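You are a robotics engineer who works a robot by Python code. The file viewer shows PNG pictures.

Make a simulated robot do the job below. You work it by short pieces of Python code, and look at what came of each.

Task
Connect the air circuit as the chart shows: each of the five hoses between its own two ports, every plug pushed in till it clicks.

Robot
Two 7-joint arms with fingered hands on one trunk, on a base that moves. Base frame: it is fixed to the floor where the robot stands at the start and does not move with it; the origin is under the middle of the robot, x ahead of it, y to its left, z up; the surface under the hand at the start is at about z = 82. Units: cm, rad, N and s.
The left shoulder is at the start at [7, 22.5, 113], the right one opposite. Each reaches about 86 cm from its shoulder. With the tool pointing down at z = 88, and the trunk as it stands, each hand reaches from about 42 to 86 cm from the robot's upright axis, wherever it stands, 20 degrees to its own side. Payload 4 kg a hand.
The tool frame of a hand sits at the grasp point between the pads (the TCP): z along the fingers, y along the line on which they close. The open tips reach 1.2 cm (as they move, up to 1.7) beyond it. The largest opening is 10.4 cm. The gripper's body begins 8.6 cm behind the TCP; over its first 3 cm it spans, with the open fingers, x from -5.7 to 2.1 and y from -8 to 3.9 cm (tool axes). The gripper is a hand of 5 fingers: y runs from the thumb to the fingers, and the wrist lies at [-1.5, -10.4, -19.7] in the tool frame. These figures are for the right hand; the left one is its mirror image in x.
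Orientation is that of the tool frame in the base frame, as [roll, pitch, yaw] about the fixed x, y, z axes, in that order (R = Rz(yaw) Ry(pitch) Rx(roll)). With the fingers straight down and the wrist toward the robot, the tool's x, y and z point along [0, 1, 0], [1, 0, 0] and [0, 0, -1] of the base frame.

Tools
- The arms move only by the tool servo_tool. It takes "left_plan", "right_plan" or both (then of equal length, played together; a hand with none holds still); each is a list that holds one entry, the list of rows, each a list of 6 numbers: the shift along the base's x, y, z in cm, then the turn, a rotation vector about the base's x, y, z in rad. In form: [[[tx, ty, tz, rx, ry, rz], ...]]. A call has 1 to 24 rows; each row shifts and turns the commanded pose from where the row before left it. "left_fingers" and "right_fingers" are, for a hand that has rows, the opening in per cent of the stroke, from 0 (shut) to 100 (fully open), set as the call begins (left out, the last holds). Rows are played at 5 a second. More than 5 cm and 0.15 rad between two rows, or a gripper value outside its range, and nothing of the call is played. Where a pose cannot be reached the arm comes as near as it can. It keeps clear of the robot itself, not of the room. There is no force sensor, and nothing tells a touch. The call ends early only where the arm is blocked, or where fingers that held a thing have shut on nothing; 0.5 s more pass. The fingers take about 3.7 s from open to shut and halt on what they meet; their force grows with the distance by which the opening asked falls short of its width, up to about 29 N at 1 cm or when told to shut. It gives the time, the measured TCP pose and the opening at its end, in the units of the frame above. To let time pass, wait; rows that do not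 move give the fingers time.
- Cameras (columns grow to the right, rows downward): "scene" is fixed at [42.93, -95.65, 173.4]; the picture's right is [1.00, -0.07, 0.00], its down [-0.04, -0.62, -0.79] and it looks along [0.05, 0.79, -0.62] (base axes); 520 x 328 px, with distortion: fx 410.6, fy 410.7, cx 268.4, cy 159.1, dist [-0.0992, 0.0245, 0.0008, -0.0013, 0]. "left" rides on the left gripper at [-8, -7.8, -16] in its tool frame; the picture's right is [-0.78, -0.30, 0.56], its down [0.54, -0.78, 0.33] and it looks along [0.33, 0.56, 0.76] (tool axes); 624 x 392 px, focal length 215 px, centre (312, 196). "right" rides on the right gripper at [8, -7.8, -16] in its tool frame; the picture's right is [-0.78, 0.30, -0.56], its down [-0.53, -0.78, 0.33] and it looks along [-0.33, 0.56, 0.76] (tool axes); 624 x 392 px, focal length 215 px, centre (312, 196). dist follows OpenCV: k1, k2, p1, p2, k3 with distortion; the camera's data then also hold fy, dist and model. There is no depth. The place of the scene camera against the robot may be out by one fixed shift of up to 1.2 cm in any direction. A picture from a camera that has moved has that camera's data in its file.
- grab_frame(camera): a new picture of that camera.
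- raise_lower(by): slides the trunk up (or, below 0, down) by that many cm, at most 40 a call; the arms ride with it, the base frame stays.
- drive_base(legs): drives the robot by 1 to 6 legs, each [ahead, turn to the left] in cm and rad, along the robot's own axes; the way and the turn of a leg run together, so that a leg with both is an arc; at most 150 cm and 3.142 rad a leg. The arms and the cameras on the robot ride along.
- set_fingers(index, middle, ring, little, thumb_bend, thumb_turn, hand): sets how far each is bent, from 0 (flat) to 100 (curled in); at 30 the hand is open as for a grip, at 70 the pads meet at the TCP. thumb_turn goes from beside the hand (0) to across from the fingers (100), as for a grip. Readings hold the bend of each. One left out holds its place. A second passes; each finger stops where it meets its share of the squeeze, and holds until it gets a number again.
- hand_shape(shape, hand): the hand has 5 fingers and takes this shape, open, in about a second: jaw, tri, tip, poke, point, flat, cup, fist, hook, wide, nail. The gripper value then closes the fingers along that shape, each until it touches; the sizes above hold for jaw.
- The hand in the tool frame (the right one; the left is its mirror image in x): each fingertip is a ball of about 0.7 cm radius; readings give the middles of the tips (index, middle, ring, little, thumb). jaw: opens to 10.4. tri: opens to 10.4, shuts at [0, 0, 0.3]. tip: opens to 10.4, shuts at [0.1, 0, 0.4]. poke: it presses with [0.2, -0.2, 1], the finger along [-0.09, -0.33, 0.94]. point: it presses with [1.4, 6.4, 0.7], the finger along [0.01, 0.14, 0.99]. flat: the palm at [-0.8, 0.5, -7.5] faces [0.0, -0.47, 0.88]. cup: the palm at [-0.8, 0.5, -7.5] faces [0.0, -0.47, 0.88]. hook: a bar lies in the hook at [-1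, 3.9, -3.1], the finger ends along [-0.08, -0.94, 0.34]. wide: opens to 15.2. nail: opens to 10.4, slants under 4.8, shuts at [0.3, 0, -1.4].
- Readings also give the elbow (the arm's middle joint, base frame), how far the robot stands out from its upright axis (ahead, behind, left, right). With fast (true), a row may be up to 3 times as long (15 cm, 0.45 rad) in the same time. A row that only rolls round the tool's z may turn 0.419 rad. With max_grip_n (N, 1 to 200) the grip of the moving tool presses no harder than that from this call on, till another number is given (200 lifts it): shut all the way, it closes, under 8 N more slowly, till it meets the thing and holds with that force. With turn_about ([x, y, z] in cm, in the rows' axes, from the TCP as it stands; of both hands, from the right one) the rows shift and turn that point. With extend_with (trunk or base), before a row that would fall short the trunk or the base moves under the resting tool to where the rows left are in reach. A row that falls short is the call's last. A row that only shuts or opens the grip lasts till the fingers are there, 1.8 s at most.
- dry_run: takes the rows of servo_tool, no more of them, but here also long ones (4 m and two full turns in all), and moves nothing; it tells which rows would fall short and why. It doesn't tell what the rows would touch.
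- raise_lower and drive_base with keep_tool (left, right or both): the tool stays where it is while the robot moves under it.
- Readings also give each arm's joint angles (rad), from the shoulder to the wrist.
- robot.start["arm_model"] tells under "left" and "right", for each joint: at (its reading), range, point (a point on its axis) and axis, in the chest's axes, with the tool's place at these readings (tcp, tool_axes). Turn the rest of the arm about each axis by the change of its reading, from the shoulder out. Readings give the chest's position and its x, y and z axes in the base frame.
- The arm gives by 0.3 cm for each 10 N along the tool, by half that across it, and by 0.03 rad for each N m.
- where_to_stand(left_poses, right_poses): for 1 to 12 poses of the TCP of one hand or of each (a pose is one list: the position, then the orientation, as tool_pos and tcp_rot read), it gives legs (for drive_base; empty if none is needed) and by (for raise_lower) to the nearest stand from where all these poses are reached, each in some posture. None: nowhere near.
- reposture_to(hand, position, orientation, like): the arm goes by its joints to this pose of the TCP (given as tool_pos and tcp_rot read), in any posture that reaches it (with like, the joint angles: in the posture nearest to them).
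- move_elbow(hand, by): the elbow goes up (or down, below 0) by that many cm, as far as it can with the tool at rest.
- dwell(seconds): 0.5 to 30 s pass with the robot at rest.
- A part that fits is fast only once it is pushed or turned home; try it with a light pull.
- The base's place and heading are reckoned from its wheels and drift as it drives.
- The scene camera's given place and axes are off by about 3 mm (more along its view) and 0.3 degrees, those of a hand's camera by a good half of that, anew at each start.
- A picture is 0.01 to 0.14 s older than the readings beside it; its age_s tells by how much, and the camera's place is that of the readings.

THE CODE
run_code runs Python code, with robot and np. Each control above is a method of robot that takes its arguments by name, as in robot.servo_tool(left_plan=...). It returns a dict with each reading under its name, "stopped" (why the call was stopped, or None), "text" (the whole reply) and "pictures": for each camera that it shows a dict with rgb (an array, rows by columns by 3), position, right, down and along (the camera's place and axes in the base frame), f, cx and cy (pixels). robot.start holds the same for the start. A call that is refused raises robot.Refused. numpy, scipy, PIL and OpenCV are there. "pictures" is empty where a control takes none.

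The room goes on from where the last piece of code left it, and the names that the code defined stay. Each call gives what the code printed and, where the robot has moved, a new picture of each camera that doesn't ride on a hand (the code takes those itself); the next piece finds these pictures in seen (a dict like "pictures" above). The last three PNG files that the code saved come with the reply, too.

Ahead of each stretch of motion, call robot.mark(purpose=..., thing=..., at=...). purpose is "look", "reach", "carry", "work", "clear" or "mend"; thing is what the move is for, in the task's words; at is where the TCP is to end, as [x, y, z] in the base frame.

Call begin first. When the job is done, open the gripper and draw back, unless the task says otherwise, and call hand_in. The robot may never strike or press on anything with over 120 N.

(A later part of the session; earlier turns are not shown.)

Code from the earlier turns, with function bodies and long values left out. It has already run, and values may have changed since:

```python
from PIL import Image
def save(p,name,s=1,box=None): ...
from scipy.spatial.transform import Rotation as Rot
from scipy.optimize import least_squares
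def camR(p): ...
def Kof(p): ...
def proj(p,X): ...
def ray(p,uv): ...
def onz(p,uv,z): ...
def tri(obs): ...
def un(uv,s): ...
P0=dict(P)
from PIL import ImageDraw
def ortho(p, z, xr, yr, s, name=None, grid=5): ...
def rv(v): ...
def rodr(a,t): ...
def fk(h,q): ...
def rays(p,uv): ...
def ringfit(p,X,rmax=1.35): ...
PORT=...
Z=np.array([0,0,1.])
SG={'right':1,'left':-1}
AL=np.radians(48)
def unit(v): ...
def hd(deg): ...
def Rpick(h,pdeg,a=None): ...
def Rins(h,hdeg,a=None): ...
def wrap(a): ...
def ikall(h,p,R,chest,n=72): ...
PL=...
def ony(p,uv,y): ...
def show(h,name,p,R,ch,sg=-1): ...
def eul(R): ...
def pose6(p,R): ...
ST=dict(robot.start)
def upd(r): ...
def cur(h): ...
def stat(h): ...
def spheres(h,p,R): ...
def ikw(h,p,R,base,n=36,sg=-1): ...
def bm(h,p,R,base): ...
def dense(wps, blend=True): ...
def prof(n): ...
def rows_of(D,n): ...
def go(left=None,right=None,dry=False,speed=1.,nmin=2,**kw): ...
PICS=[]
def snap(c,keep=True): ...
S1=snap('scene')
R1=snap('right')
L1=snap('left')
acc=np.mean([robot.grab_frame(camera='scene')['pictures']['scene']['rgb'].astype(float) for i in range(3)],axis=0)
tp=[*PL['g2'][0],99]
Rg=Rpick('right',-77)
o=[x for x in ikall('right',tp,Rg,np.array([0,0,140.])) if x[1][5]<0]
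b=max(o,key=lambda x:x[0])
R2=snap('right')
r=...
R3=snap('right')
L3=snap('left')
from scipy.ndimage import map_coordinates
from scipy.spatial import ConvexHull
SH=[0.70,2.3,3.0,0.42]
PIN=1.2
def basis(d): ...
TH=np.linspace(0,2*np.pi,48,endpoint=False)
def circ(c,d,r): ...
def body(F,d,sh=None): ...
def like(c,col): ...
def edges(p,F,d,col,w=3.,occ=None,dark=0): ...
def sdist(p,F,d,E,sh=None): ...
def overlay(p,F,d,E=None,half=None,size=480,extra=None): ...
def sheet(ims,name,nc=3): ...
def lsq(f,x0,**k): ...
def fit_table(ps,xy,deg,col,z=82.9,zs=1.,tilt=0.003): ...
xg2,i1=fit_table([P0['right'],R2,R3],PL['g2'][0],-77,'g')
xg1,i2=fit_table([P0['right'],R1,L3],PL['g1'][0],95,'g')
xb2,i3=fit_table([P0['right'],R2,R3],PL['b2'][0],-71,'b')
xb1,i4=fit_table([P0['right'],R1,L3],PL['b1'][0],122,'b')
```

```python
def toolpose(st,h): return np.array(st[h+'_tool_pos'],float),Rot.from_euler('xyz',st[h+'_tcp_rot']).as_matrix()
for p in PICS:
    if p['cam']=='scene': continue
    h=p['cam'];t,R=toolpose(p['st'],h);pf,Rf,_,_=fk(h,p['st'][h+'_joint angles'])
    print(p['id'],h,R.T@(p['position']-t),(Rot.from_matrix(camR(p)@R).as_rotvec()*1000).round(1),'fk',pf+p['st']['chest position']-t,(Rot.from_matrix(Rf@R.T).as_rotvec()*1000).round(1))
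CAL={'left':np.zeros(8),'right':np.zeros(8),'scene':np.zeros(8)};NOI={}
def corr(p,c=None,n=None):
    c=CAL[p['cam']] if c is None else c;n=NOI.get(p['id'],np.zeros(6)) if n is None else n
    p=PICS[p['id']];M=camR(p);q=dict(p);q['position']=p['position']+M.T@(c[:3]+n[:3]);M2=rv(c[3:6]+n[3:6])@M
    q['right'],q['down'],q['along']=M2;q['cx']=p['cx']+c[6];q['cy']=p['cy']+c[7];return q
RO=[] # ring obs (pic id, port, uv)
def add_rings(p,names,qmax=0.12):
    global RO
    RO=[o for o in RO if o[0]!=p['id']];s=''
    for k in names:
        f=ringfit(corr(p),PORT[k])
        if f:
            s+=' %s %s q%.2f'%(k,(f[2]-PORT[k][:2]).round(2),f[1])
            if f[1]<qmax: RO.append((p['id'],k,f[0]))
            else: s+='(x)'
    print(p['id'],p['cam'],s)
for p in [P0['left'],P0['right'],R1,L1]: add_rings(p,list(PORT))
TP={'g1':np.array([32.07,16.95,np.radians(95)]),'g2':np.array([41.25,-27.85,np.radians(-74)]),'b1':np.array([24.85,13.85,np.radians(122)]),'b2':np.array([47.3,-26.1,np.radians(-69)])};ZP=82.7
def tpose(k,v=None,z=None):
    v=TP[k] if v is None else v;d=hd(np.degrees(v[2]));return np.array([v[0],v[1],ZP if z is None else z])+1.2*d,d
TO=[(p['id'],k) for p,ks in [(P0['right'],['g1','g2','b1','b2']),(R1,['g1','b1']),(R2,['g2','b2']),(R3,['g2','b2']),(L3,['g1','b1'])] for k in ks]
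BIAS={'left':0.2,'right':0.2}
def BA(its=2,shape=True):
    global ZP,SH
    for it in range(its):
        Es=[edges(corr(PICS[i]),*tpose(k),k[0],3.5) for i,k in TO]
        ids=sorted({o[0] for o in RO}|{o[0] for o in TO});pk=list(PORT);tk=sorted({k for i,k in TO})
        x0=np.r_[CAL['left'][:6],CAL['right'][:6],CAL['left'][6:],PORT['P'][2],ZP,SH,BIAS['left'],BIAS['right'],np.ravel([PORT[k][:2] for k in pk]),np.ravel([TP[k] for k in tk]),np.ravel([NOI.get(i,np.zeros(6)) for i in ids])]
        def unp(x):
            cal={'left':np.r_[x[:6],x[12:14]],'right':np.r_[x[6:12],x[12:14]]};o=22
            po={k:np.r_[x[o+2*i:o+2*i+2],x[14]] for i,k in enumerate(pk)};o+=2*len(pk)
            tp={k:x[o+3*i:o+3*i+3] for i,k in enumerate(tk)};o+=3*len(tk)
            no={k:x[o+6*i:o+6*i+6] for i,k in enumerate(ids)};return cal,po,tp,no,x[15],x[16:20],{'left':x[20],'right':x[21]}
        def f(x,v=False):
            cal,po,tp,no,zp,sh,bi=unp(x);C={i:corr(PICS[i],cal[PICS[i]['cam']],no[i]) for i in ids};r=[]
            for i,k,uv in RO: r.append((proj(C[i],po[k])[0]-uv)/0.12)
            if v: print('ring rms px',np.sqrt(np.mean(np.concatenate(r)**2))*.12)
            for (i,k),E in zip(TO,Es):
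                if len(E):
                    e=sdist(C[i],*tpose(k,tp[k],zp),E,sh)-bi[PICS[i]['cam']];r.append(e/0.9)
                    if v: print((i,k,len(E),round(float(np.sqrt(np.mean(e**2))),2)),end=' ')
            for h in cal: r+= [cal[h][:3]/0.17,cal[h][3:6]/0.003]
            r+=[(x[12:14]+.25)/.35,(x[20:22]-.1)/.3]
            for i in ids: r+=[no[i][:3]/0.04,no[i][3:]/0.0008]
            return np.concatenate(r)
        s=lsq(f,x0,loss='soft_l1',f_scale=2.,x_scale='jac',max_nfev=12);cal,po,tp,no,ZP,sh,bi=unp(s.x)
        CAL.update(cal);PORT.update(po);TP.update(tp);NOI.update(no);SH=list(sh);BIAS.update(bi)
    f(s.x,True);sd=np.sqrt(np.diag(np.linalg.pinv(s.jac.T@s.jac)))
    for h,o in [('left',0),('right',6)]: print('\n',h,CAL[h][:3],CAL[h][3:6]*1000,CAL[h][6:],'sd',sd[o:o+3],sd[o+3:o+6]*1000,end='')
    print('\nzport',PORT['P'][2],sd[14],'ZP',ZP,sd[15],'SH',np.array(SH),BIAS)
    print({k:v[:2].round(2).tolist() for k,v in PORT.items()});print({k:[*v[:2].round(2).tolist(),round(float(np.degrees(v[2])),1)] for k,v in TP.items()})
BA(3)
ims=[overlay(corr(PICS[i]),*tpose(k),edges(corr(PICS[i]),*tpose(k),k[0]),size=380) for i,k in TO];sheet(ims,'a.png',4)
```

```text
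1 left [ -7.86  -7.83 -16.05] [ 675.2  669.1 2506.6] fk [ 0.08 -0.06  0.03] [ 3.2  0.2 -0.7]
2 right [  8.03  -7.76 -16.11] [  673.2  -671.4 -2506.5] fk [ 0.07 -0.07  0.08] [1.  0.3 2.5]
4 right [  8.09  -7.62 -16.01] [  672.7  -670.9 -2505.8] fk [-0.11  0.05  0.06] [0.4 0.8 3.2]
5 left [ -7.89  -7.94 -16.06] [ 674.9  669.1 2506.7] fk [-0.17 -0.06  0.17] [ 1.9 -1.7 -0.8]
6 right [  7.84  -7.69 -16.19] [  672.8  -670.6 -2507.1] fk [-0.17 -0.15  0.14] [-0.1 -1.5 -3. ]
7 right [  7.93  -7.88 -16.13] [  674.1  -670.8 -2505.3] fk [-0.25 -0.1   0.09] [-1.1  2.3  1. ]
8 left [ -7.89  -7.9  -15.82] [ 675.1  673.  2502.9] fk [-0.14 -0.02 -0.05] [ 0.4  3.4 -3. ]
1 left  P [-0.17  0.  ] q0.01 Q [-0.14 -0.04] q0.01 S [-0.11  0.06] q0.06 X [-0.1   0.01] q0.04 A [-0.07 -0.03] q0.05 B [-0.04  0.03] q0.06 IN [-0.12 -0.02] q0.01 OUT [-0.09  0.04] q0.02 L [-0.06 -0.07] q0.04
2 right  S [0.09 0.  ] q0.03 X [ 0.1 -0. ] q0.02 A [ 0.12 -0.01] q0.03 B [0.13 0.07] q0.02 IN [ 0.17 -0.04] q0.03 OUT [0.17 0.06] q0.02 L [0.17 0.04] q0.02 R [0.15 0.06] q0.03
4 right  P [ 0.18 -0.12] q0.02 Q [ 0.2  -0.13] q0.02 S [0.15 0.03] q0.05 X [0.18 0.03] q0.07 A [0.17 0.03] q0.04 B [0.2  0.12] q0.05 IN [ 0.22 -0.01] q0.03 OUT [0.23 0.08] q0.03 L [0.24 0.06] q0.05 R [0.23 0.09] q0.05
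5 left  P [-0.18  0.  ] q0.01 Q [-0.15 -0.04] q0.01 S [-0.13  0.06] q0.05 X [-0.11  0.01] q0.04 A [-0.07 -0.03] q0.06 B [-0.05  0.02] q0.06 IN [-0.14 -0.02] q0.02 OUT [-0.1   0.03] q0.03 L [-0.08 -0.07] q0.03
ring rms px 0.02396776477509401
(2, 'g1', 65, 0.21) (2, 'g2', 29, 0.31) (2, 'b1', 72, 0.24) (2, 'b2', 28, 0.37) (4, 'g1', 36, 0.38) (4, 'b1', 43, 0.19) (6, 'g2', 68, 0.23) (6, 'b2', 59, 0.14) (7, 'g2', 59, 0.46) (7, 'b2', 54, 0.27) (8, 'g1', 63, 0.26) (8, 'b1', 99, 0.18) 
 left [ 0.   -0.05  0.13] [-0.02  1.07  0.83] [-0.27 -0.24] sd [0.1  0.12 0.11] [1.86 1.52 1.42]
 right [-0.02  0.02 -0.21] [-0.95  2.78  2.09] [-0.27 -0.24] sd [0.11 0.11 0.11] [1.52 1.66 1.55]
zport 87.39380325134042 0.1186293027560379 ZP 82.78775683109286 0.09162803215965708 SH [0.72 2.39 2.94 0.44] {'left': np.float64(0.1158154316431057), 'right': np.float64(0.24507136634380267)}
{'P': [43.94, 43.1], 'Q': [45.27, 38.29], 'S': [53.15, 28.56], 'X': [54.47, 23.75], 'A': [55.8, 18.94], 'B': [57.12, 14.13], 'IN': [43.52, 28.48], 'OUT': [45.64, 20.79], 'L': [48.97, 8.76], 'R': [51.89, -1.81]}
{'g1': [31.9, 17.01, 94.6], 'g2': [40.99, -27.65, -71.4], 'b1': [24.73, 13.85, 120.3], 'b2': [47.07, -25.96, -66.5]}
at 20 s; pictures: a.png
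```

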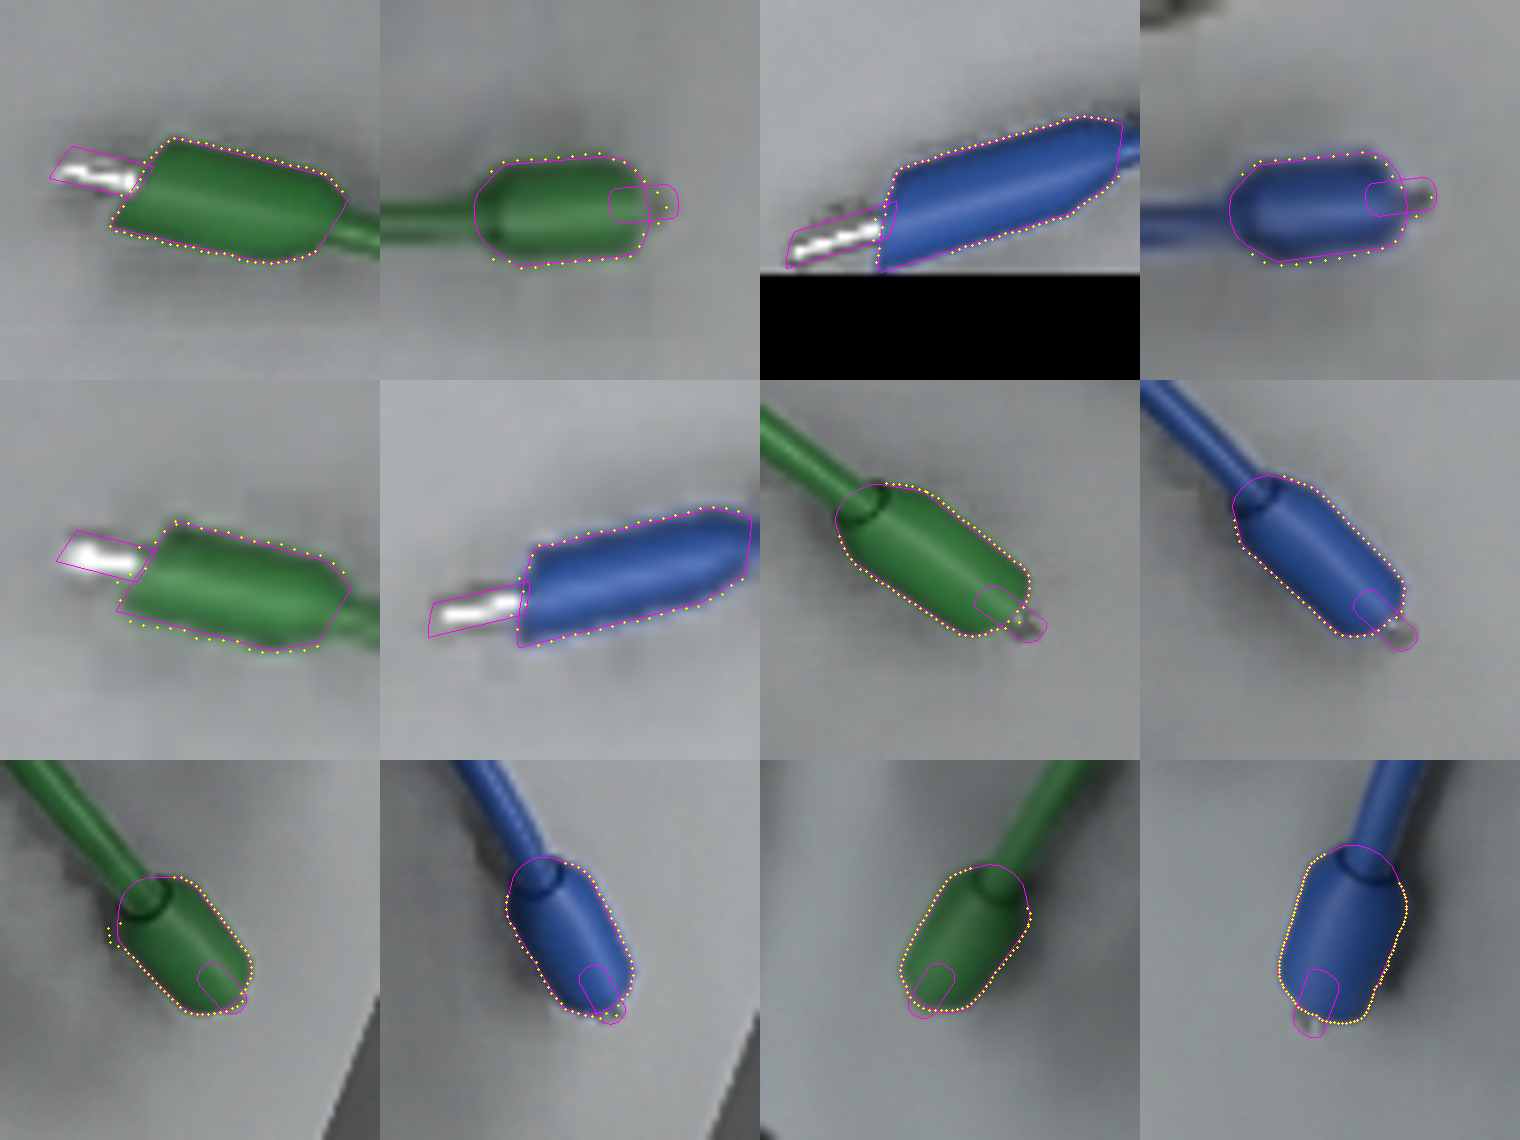

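```python
MP={h:np.array([7.96*SG[h],-7.8,-16.03]) for h in SG};MR={h:rv(np.array([674,-670.8*SG[h],-2506*SG[h]])/1000) for h in SG}
def tool_of(p):
    p=PICS[p['id']] if 'id' in p else p;h=p['cam'];R=camR(p).T@MR[h];return p['position']-R@MP[h],R
def cur(h):
    p=dict(robot.grab_frame(camera=h)['pictures'][h]);p['cam']=h;return tool_of(p)
a,b=tool_of(R2),tool_of(R3);t2=toolpose(R2['st'],'right')
print('moved',b[0]-a[0],Rot.from_matrix(b[1]@a[1].T).as_rotvec()*1000,'cmd',np.array([*PL['g2'][0],88])-t2[0],Rot.from_matrix(Rpick('right',-77)@t2[1].T).as_rotvec()*1000)
a,b=tool_of(L1),tool_of(L3);t2=toolpose(L3['st'],'left');print(b[0],Rot.from_matrix(b[1]@Rpick('left',95).T).as_rotvec()*1000)
PC=np.array([0,0,0.36]);GD=1.5
def grasp_pose(h,F,d,a=None,dz=0.06,dyaw=0):
    R=Rpick(h,np.degrees(np.arctan2(d[1],d[0]))+dyaw,a);return F-GD*d+dz*Z-R@PC,R
GL=grasp_pose('left',*tpose('g1'));GR=grasp_pose('right',*tpose('g2'))
r=go(left=[GL],right=[GR],nmin=5)
R4=snap('right');L4=snap('left')
def balls(p,src=None):
    src=p if src is None else src;h=src['cam'];t,R=tool_of(src);out=[]
    for i in [0,4]:
        c=t+R@np.array(src['st'][h+'_fingertips'][i]);out.append(circ(c,unit(c-p['position']),0.7))
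    return out
for p,G in [(L4,GL),(R4,GR)]:
    t,R=tool_of(p);print(t-G[0],Rot.from_matrix(R@G[1].T).as_rotvec()*1000)
sheet([overlay(corr(L4),*tpose('g1'),extra=balls(L4),half=45,size=720),overlay(corr(R4),*tpose('g2'),extra=balls(R4),half=45,size=720)],'a.png')
```

```text
moved [ -0.27   0.1  -10.99] [ 7.23 -2.05 -9.44] cmd [ -0.08  -0.04 -10.9 ] [ 2.58 -1.18 -3.38]
[31.93 16.97 88.02] [-1.34 -0.64 -0.11]
left err [0.03 0.11 0.18] [-0.0, -0.0, -0.001]
left t 21.7 p [31.97 16.56 83.27] q [-0.14  0.11 -0.86  1.49 -1.02 -1.57  0.79] el [  4.  25. 107.] w 3.45 idx [0.03 2.54 0.43] th [ 0.03 -2.5   0.31] chest [-0.13, -0.02, 140.01]
right err [-0.01 -0.13 -0.07] [-0.007, 0.001, 0.005]
right t 21.7 p [ 40.8  -27.24  83.01] q [ 0.1   0.61 -1.09  1.62 -0.7  -1.23  0.8 ] el [ 11. -40. 112.] w 3.42 idx [-0.03  2.39  0.41] th [ 0.02 -2.58  0.25] chest [-0.13, -0.02, 140.01]
[0.03 0.11 0.18] [-0.04 -0.27 -1.22]
[-0.01 -0.13 -0.07] [-7.12  1.    4.87]
at 22 s; pictures: scene, a.png
```

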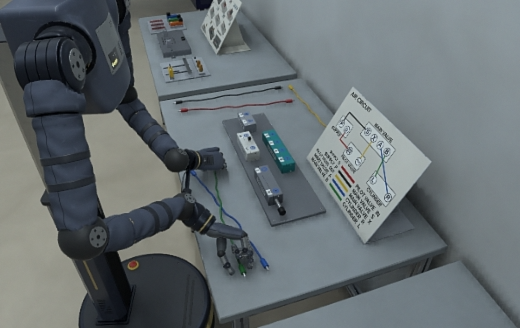

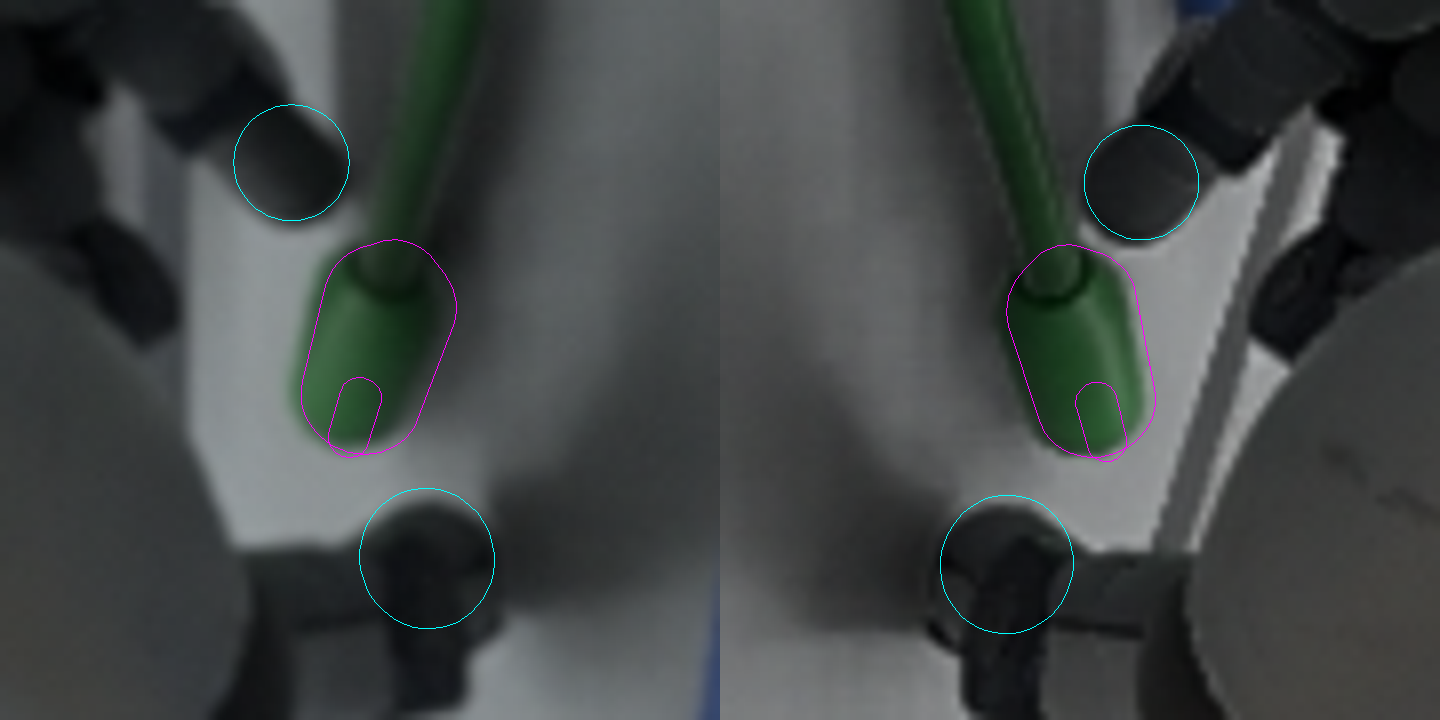

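```python
r=upd(robot.servo_tool(left_plan=[[[0,0,-0.08,0,0,0]]+[[0]*6]*4],right_plan=[[[0]*6]*5],left_fingers=0,right_fingers=0));print(r['text'])
R5=snap('right');L5=snap('left')
sheet([overlay(corr(L5),*tpose('g1'),extra=balls(L5),half=45,size=720),overlay(corr(R5),*tpose('g2'),extra=balls(R5),half=45,size=720)],'a.png')
```

```text
time_s: 24.2
left_tool_pos: [32.02, 16.44, 83.12]
left_tcp_rot: [-3.138, -0.839, 1.647]
left_gripper_width: 1.05
left_shape: tip
left_bend: [66.0, 100.0, 100.0, 100.0, 67.0, 100.0]
left_fingertips: [[-0.1, 1.19, 0.45], [0.79, -0.35, -5.67], [2.48, -0.55, -6.42], [3.7, -0.7, -6.99], [0.01, -1.22, 0.35]]
left_joint angles: [-0.136, 0.112, -0.862, 1.491, -1.018, -1.567, 0.794]
left_elbow: [3.74, 24.6, 107.02]
right_tool_pos: [40.72, -27.38, 83.2]
right_tcp_rot: [-3.135, 0.844, 1.906]
right_gripper_width: 0.79
right_shape: tip
right_bend: [68.0, 100.0, 100.0, 100.0, 63.0, 100.0]
right_fingertips: [[0.1, 0.78, 0.34], [-0.88, -0.3, -5.8], [-2.44, -0.63, -6.52], [-3.67, -0.55, -7.01], [0.06, -1.67, 0.23]]
right_joint angles: [0.096, 0.613, -1.087, 1.62, -0.696, -1.234, 0.801]
right_elbow: [10.65, -39.94, 112.25]
left joints allow a turn about the tool's z of: [3.316, -0.698]
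right joints allow a turn about the tool's z of: [2.269, -4.189]
trunk travel left (down, up): [-89.5, 4.5]
robot x, y, heading: [-0.16, -0.19, 0.001]
stands out: [43.8, 27.0, 32.0, 47.9]
chest position: [-0.12, -0.03, 140.01]
chest axes: [[1.0, 0.0, 0.0], [0.0, 1.0, 0.0001], [0.0, -0.0001, 1.0]]
at 24 s; pictures: scene, a.png
```

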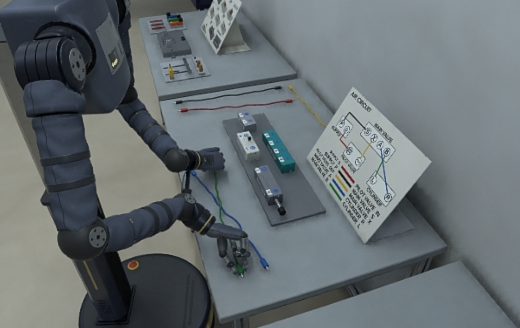

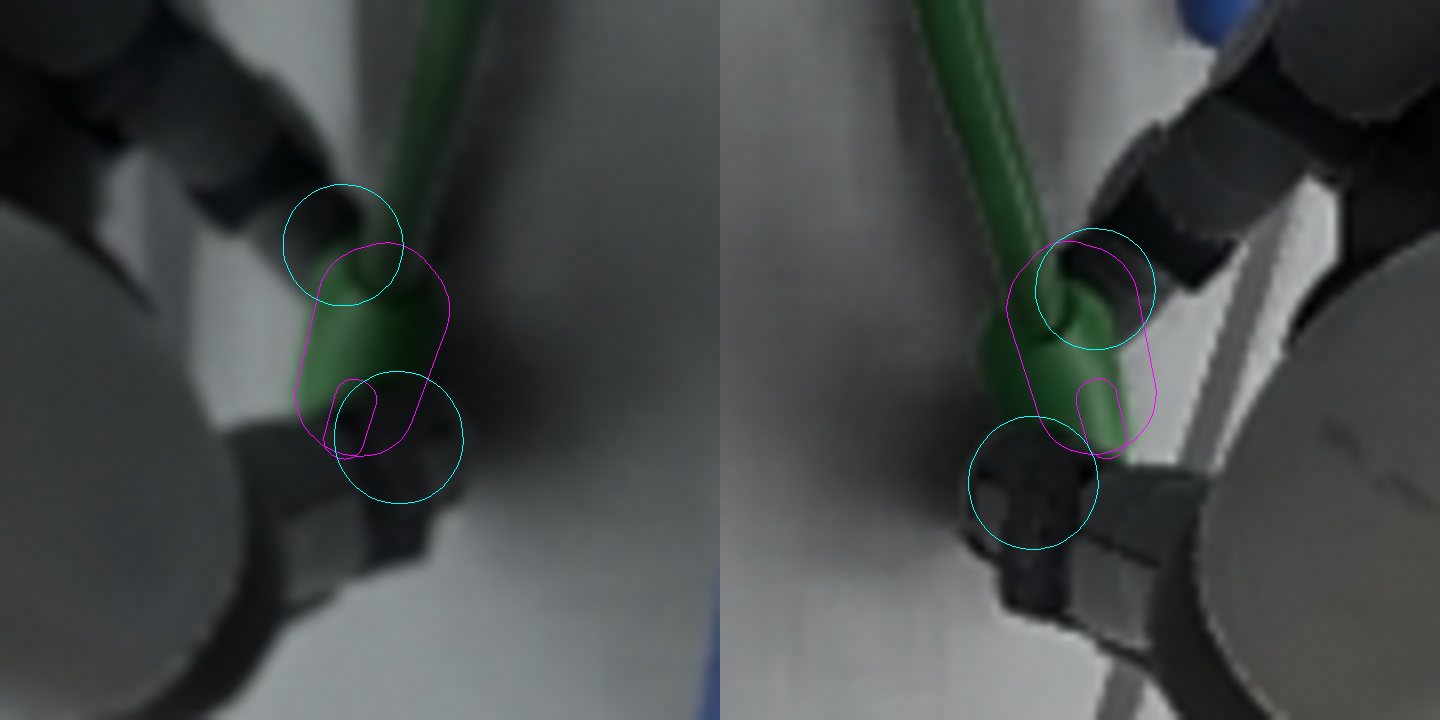

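```python
robot.mark(purpose='carry',thing='green hose, to main valve B and cylinder L',at=[57.1,14.3,89.2])
pl,Rl=cur('left');pr,Rr=cur('right')
WL=[(pl+[0.3,-0.5,4],Rl),([48,19,98],Rins('left',-75))];WRr=[(pr+[0,2,4],Rr),([45,-4,98],Rins('right',100))]
r=go(left=WL,right=WRr,dry=True)
if 'every row' in r['text']:
    r=go(left=WL,right=WRr,speed=0.85)
    R6=snap('right');L6=snap('left');save(L6,'a.png',2.5);save(R6,'b.png',2.5);save(snap('scene'),'c.png',6,(160,70,360,240))
```

```text
15 every row is in reach
left fingertips at the last pose, as now bent (base frame): [[49.3, 18.9, 97.8], [46.6, 23.1, 101.7], [45.8, 24.6, 101.1], [45.4, 25.9, 100.7], [46.9, 18.4, 97.8]]
right fingertips at the last pose, as now bent (base frame): [[45.8, -3.5, 97.8], [45.5, -8.5, 101.8], [45.5, -10.2, 101.2], [45.7, -11.5, 100.8], [43.4, -4.1, 97.8]]
left err [ 0.01 -0.05 -0.07] [-0.001, -0.004, 0.005]
left t 28.4 p [48.01 18.95 97.93] q [-0.16  0.54 -0.18  1.92  0.66 -0.7   0.77] el [  4.  39. 111.] w 1.04 idx [-0.1   1.19  0.45] th [ 0.01 -1.22  0.35] chest [0.02, -0.05, 139.89]
right err [0.03 0.01 0.09] [0.004, -0.004, -0.003]
right t 28.4 p [45.03 -3.99 98.09] q [ 0.22  0.64 -0.76  1.86  0.77 -0.63  0.78] el [ 15. -41. 114.] w 0.79 idx [0.1  0.78 0.34] th [ 0.22 -1.6   0.29] chest [0.02, -0.05, 139.89]
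at 28 s; pictures: scene, a.png, b.png, c.png
```

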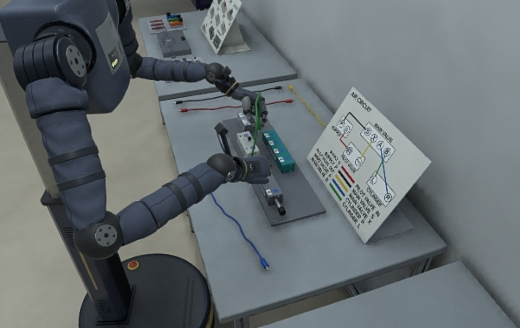

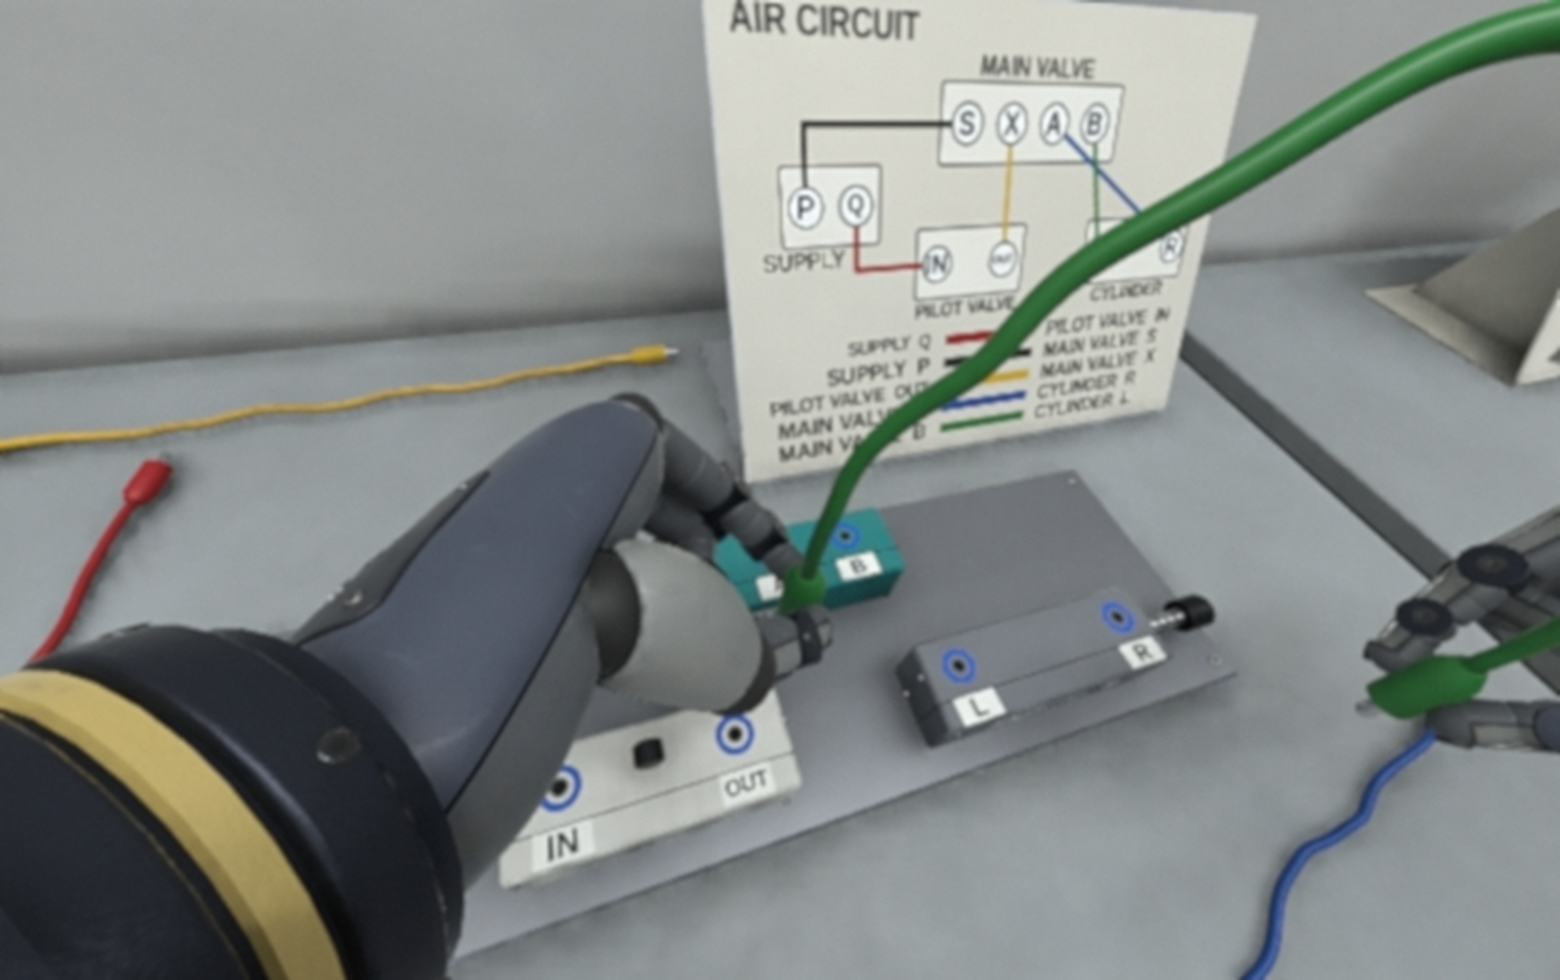

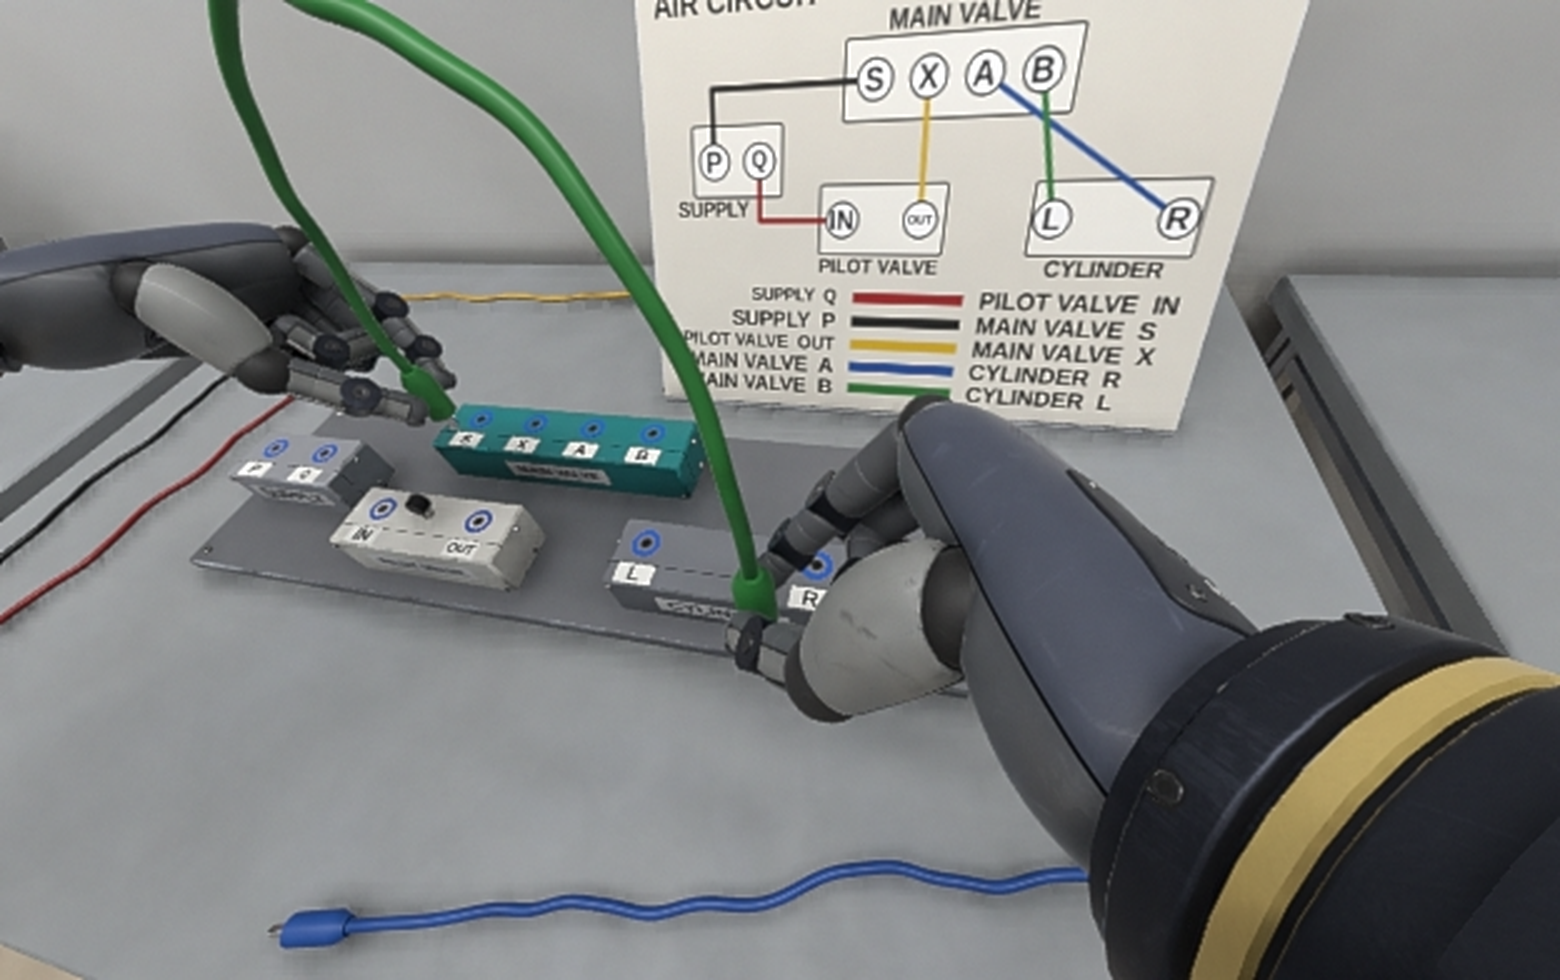

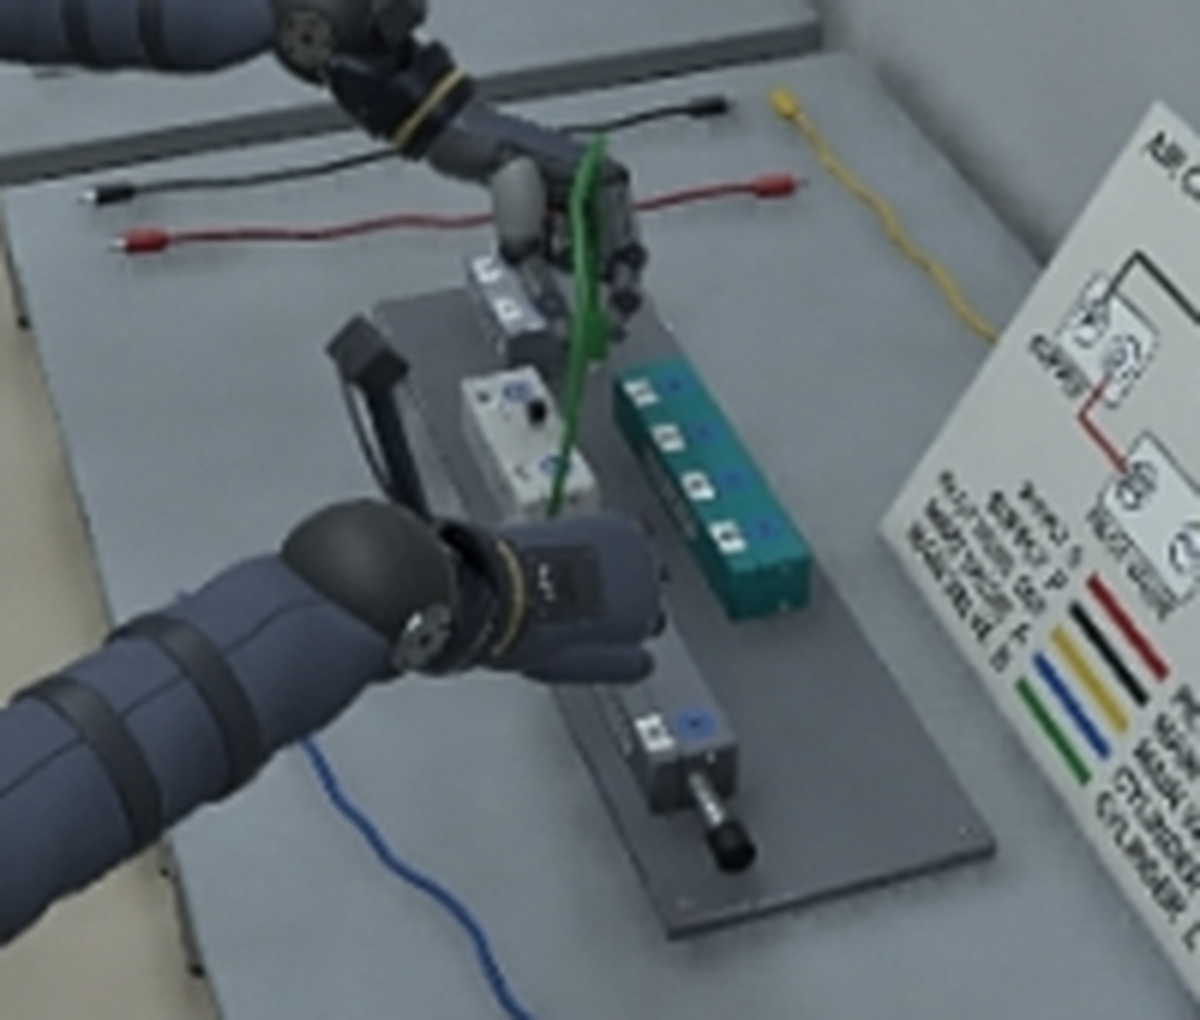

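```python
add_rings(L6,['B','L','R','OUT']);add_rings(R6,['P','Q','S','X','A','B','IN','OUT','L'])
TO+=[(L4['id'],'g1'),(R4['id'],'g2'),(R6['id'],'b1')]
import inspect
SN=[0.06,0.001]
def BA(its=1,v=True):
    global ZP,SH
    for it in range(its):
        Es=[edges(corr(PICS[i]),*tpose(k),k[0],3.5,dark=45) for i,k in TO]
        ids=sorted({o[0] for o in RO}|{o[0] for o in TO});pk=list(PORT);tk=sorted({k for i,k in TO})
        x0=np.r_[CAL['left'][:6],CAL['right'][:6],CAL['left'][6:],PORT['P'][2],ZP,SH,BIAS['left'],BIAS['right'],np.ravel([PORT[k][:2] for k in pk]),np.ravel([TP[k] for k in tk]),np.ravel([NOI.get(i,np.zeros(6)) for i in ids])]
        def unp(x):
            cal={'left':np.r_[x[:6],x[12:14]],'right':np.r_[x[6:12],x[12:14]]};o=22
            po={k:np.r_[x[o+2*i:o+2*i+2],x[14]] for i,k in enumerate(pk)};o+=2*len(pk)
            tp={k:x[o+3*i:o+3*i+3] for i,k in enumerate(tk)};o+=3*len(tk)
            no={k:x[o+6*i:o+6*i+6] for i,k in enumerate(ids)};return cal,po,tp,no,x[15],x[16:20],{'left':x[20],'right':x[21]}
        def f(x,v=False):
            cal,po,tp,no,zp,sh,bi=unp(x);C={i:corr(PICS[i],cal[PICS[i]['cam']],no[i]) for i in ids};r=[]
            for i in ids:
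                oo=[o for o in RO if o[0]==i]
                if oo: r.append((proj(C[i],[po[o[1]] for o in oo])-[o[2] for o in oo]).ravel()/0.08)
            if v: print('ring rms px',np.sqrt(np.mean(np.concatenate(r)**2))*.08)
            for (i,k),E in zip(TO,Es):
                if len(E):
                    e=sdist(C[i],*tpose(k,tp[k],zp),E,sh)-bi[PICS[i]['cam']];r.append(e/0.9)
            for h in cal: r+= [cal[h][:3]/0.17,cal[h][3:6]/0.003]
            r+=[(x[12:14]+.25)/.35,(x[20:22]-.1)/.3]
            for i in ids: r+=[no[i][:3]/SN[0],no[i][3:]/SN[1]]
            return np.concatenate(r)
        s=lsq(f,x0,loss='soft_l1',f_scale=2.,x_scale='jac',max_nfev=10);cal,po,tp,no,ZP,sh,bi=unp(s.x)
        CAL.update(cal);PORT.update(po);TP.update(tp);NOI.update(no);SH=list(sh);BIAS.update(bi)
    f(s.x,True);sd=np.sqrt(np.diag(np.linalg.pinv(s.jac.T@s.jac)))
    for h,o in [('left',0),('right',6)]: print(h,CAL[h][:3],CAL[h][3:6]*1000,CAL[h][6:],'sd',sd[o:o+3],sd[o+3:o+6]*1000)
    print('zport',PORT['P'][2].round(2),sd[14].round(2),'ZP',round(ZP,2),sd[15].round(2),'SH',np.array(SH),BIAS)
    print({k:v[:2].round(2).tolist() for k,v in PORT.items()});print({k:[*v[:2].round(2).tolist(),round(float(np.degrees(v[2])),1)] for k,v in TP.items()})
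    if v:
        for i in ids: print(i,PICS[i]['cam'],camR(PICS[i]).T@NOI[i][:3],NOI[i][3:]*1000)
BA(2)
def tool_c(p):
    q=corr(p,np.zeros(8));h=p['cam'];R=camR(q).T@MR[h];return q['position']-R@MP[h],R
def tipsw(p):
    t,R=tool_c(p);f=np.array(p['st'][p['cam']+'_fingertips']);return t+R@f[0],t+R@f[4]
IH={}
def dnom(h,a=None): a=AL if a is None else a;return np.array([-SG[h]*np.cos(a),0,np.sin(a)])
def reset_ih(h,d=None):
    f=np.array(ST[h+'_fingertips']);d=dnom(h) if d is None else d;IH[h]=((f[0]+f[4])/2+GD*d,d)
def fit_hand(own,others,col,ws=(5,4,3,3),dark=0,pri=1.):
    h=own['cam'];t,R=tool_c(own);ti,tt=tipsw(own);m=(ti+tt)/2;F0_=t+R@IH[h][0];d0=R@IH[h][1];a,b=basis(d0)
    par=lambda x:(F0_+x[:3],unit(d0+x[3]*a+x[4]*b));ps=[corr(p) for p in [own]+others];x=np.zeros(5)
    B=[(ti,.72),(tt,.72),(ti+R@[0,.7,-.7],.8),(ti+R@[0,1.2,-1.4],.85),(tt+R@[0,-.5,-.8],.85),(tt+R@[0,-1,-1.7],1.),(tt+R@[0,-1.3,-2.7],1.)]
    def mkocc(p,F,d):
        c=F-1.5*d;O=[(unit(q-p['position']),r/np.linalg.norm(q-p['position'])+.004) for q,r in B if np.linalg.norm(q-p['position'])<np.linalg.norm(c-p['position'])+0.15]
        return lambda uv:any(np.linalg.norm(rays(p,[uv])[0]-v)<r for v,r in O)
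    for w in ws:
        Es=[edges(p,*par(x),col,w,mkocc(p,*par(x)),dark) for p in ps]
        def f(x):
            F,d=par(x);return np.r_[np.concatenate([(sdist(p,F,d,E)-BIAS[p['cam']])/.7 for p,E in zip(ps,Es)]),np.cross(m-F,d)/0.15*pri,x[:3]/1.,x[3:]/.3]
        s=lsq(f,x,loss='soft_l1',f_scale=.7);x=s.x
    F,d=par(x);IH[h]=(R.T@(F-t),R.T@d);dt=IH[h][1]
    print(h,'tip',F+PIN*d,'d',d.round(3).tolist(),'| tool F',IH[h][0],'tip',IH[h][0]+PIN*dt,'a %.1f side %.1f'%(np.degrees(np.arctan2(dt[2],-SG[h]*dt[0])),np.degrees(np.arcsin(dt[1]))),'gd %.2f off'%((F-m)@d),R.T@(F-((F-m)@d)*d-m),[(len(E),round(float(sdist(p,F,d,E).std()),2)) for p,E in zip(ps,Es) if len(E)])
    return F,d,[overlay(p,F,d,E,extra=[circ(q,unit(q-p['position']),.7) for q in (ti,tt)]+[circ(v,Z,.33) for v in PORT.values() if np.linalg.norm(v-F)<5],size=600) for p,E in zip(ps,Es)]
reset_ih('left');reset_ih('right')
F,d,i1=fit_hand(L6,[R6],'g');F,d,i2=fit_hand(R6,[L6],'g');sheet(i1+i2,'a.png',2)
```

```text
14 left  B [ 0.09 -0.38] q0.57(x) L [ 0.11 -0.23] q0.02 R [ 0.14 -0.26] q0.04 OUT [ 0.17 -0.2 ] q0.59(x)
13 right  P [-0.12  0.06] q0.11 Q [-0.1   0.02] q0.09 S [-0.06  0.01] q0.15(x) X [-0.03 -0.03] q0.17(x) A [ 0.01 -0.05] q0.11 B [-0.01 -0.09] q0.06 IN [-0.08 -0.05] q0.08 OUT [-0.07 -0.09] q0.04 L [-0.04 -0.14] q0.05
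ring rms px 0.028108541928707674
left [-0.02 -0.18  0.11] [0.02 1.86 0.45] [-0.5  -0.26] sd [0.07 0.11 0.1 ] [1.41 1.33 1.25]
right [ 0.05  0.02 -0.11] [-1.47  1.6   1.42] [-0.5  -0.26] sd [0.07 0.1  0.09] [1.39 1.22 1.22]
zport 87.34 0.06 ZP 82.84 0.05 SH [0.72 2.36 2.92 0.47] {'left': np.float64(0.06987137643672225), 'right': np.float64(0.25519599258097814)}
{'P': [44.09, 43.02], 'Q': [45.42, 38.19], 'S': [53.32, 28.44], 'X': [54.64, 23.62], 'A': [55.98, 18.8], 'B': [57.3, 13.98], 'IN': [43.66, 28.36], 'OUT': [45.79, 20.65], 'L': [49.12, 8.6], 'R': [52.06, -2.0]}
{'g1': [32.04, 16.86, 94.2], 'g2': [41.1, -27.73, -71.1], 'b1': [24.89, 13.7, 120.2], 'b2': [47.19, -26.06, -66.6]}
1 left [ 0.02 -0.02 -0.01] [-0.24 -0.18  0.27]
2 right [-0.01 -0.01  0.03] [-0.75  0.28  0.26]
4 right [-0.04 -0.    0.06] [0.06 0.4  0.01]
5 left [ 0.03 -0.02 -0.01] [-0.21 -0.1   0.25]
6 right [-0.07 -0.03 -0.03] [0.38 0.43 0.17]
7 right [ 0.05 -0.01 -0.01] [-0.23  0.07  0.13]
8 left [ 0.03 -0.03  0.03] [-0.2   0.23  0.06]
9 right [ 0.01 -0.01  0.09] [ 0.15 -0.41  0.08]
10 left [-0.02 -0.02 -0.05] [ 0.06 -0.28  0.05]
13 right [ 0.05  0.1  -0.01] [ 0.18 -0.61 -0.51]
14 left [-0.05  0.06 -0.07] [ 0.61  0.55 -0.61]
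left tip [47.92 18.72 95.15] d [-0.016, -0.006, -1.0] | tool F [ 0.8  -0.09  1.3 ] tip [ 1.6  -0.11  2.19] a 48.0 side -1.1 gd 1.24 off [ 0.02 -0.05 -0.02] [(34, 0.57), (44, 0.38)]
right tip [44.43 -3.61 95.47] d [-0.077, 0.017, -0.997] | tool F [-0.69 -0.52  1.29] tip [-1.46 -0.61  2.2 ] a 49.6 side -4.4 gd 1.30 off [-0.01 -0.01 -0.01] [(34, 0.51), (77, 0.33)]
at 28 s; pictures: a.png
```

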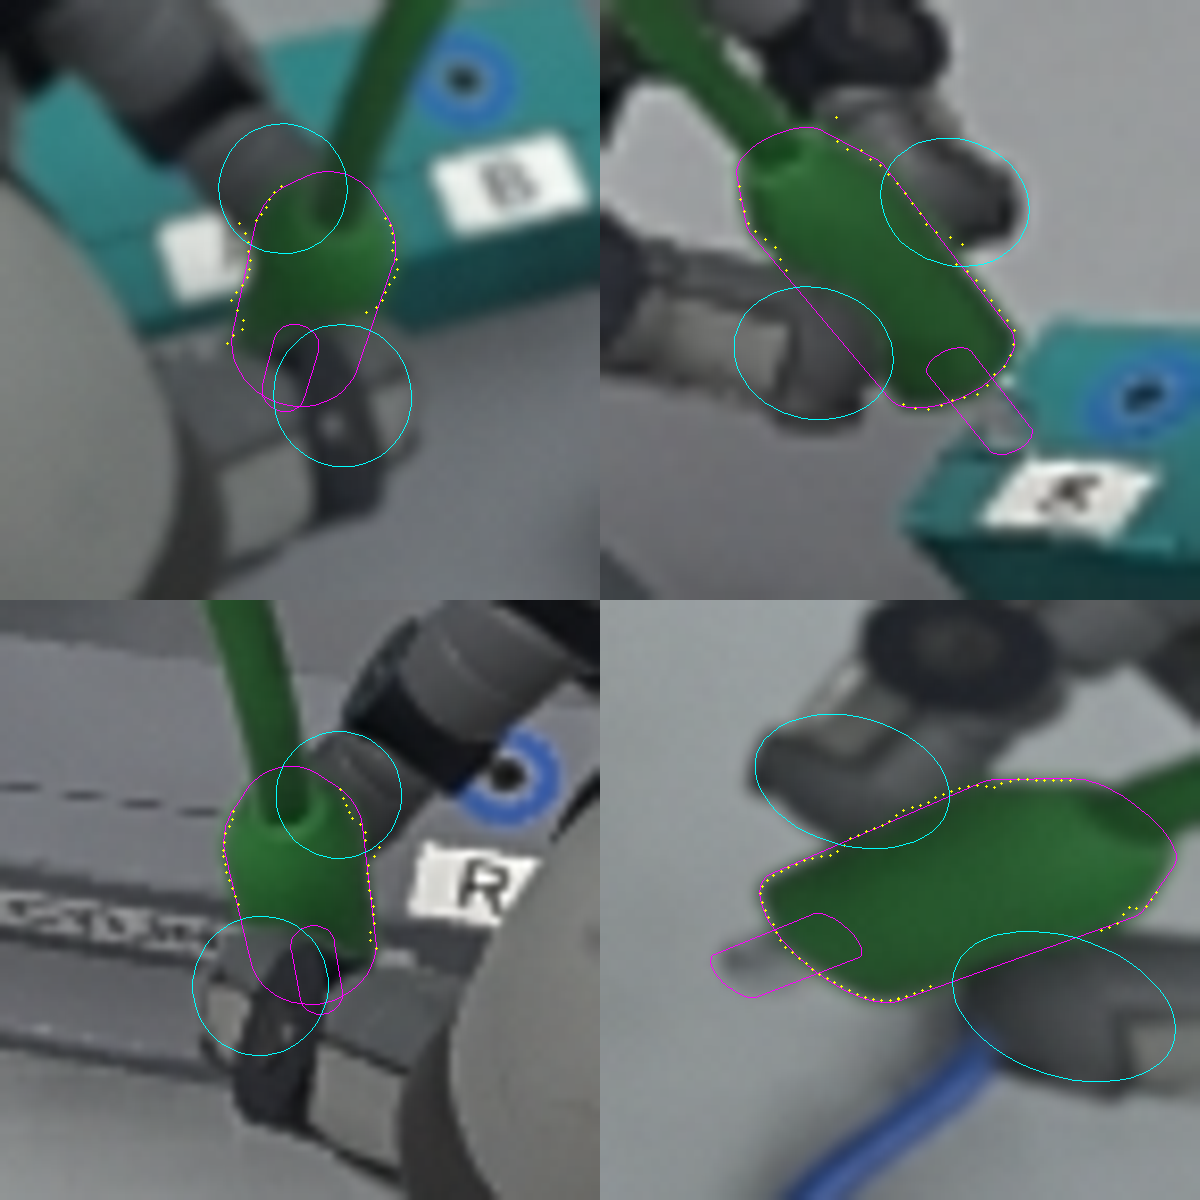

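```python
def align(a,b):
    c=np.cross(a,b);n=np.linalg.norm(c);return np.eye(3) if n<1e-9 else rodr(c/n,np.arctan2(n,a@b))
def ins_pose(h,port,hdeg,dz,a=None):
    F,d=IH[h];R=Rins(h,hdeg,a);R=align(R@d,-Z)@R
    return PORT[port]+dz*Z-R@(F+PIN*d),R
HL=ins_pose('left','B',-95,0.8);HR=ins_pose('right','L',68,0.8)
WL=[(HL[0]+3*Z,HL[1]),HL];WRr=[(HR[0]+3*Z,HR[1]),HR]
r=go(left=WL,right=WRr,dry=True)
if 'every row' in r['text']:
    r=go(left=WL,right=WRr,speed=0.7)
    R7=snap('right');L7=snap('left');save(L7,'a.png',2.5);save(R7,'b.png',2.5)
```

```text
7 every row is in reach
left fingertips at the last pose, as now bent (base frame): [[58.5, 13.8, 90.7], [57.5, 18.8, 94.7], [57.4, 20.4, 94.1], [57.4, 21.8, 93.7], [56.1, 14.1, 90.6]]
right fingertips at the last pose, as now bent (base frame): [[50.3, 8.1, 90.5], [47.3, 4.3, 94.6], [46.5, 2.7, 94.1], [45.9, 1.6, 93.6], [48.1, 9.1, 90.5]]
left err [-0.13  0.12  0.16] [0.005, 0.003, -0.004]
left t 30.7 p [57.21 14.35 90.95] q [ 0.34  0.46 -0.51  1.23  1.33 -0.65 -0.02] el [ 19.  36. 112.] w 1.12 idx [-0.21  1.33  0.39] th [-0.16 -1.09  0.31] chest [0.03, -0.01, 139.86]
right err [0.14 0.16 0.04] [0.005, 0.004, 0.002]
right t 30.7 p [49.53  8.31 90.84] q [ 0.06 -0.01 -0.73  1.49 -0.54 -0.69  1.61] el [ 10. -21. 107.] w 0.89 idx [0.04 0.9  0.48] th [ 0.37 -1.52  0.17] chest [0.03, -0.01, 139.86]
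at 31 s; pictures: scene, a.png, b.png
```

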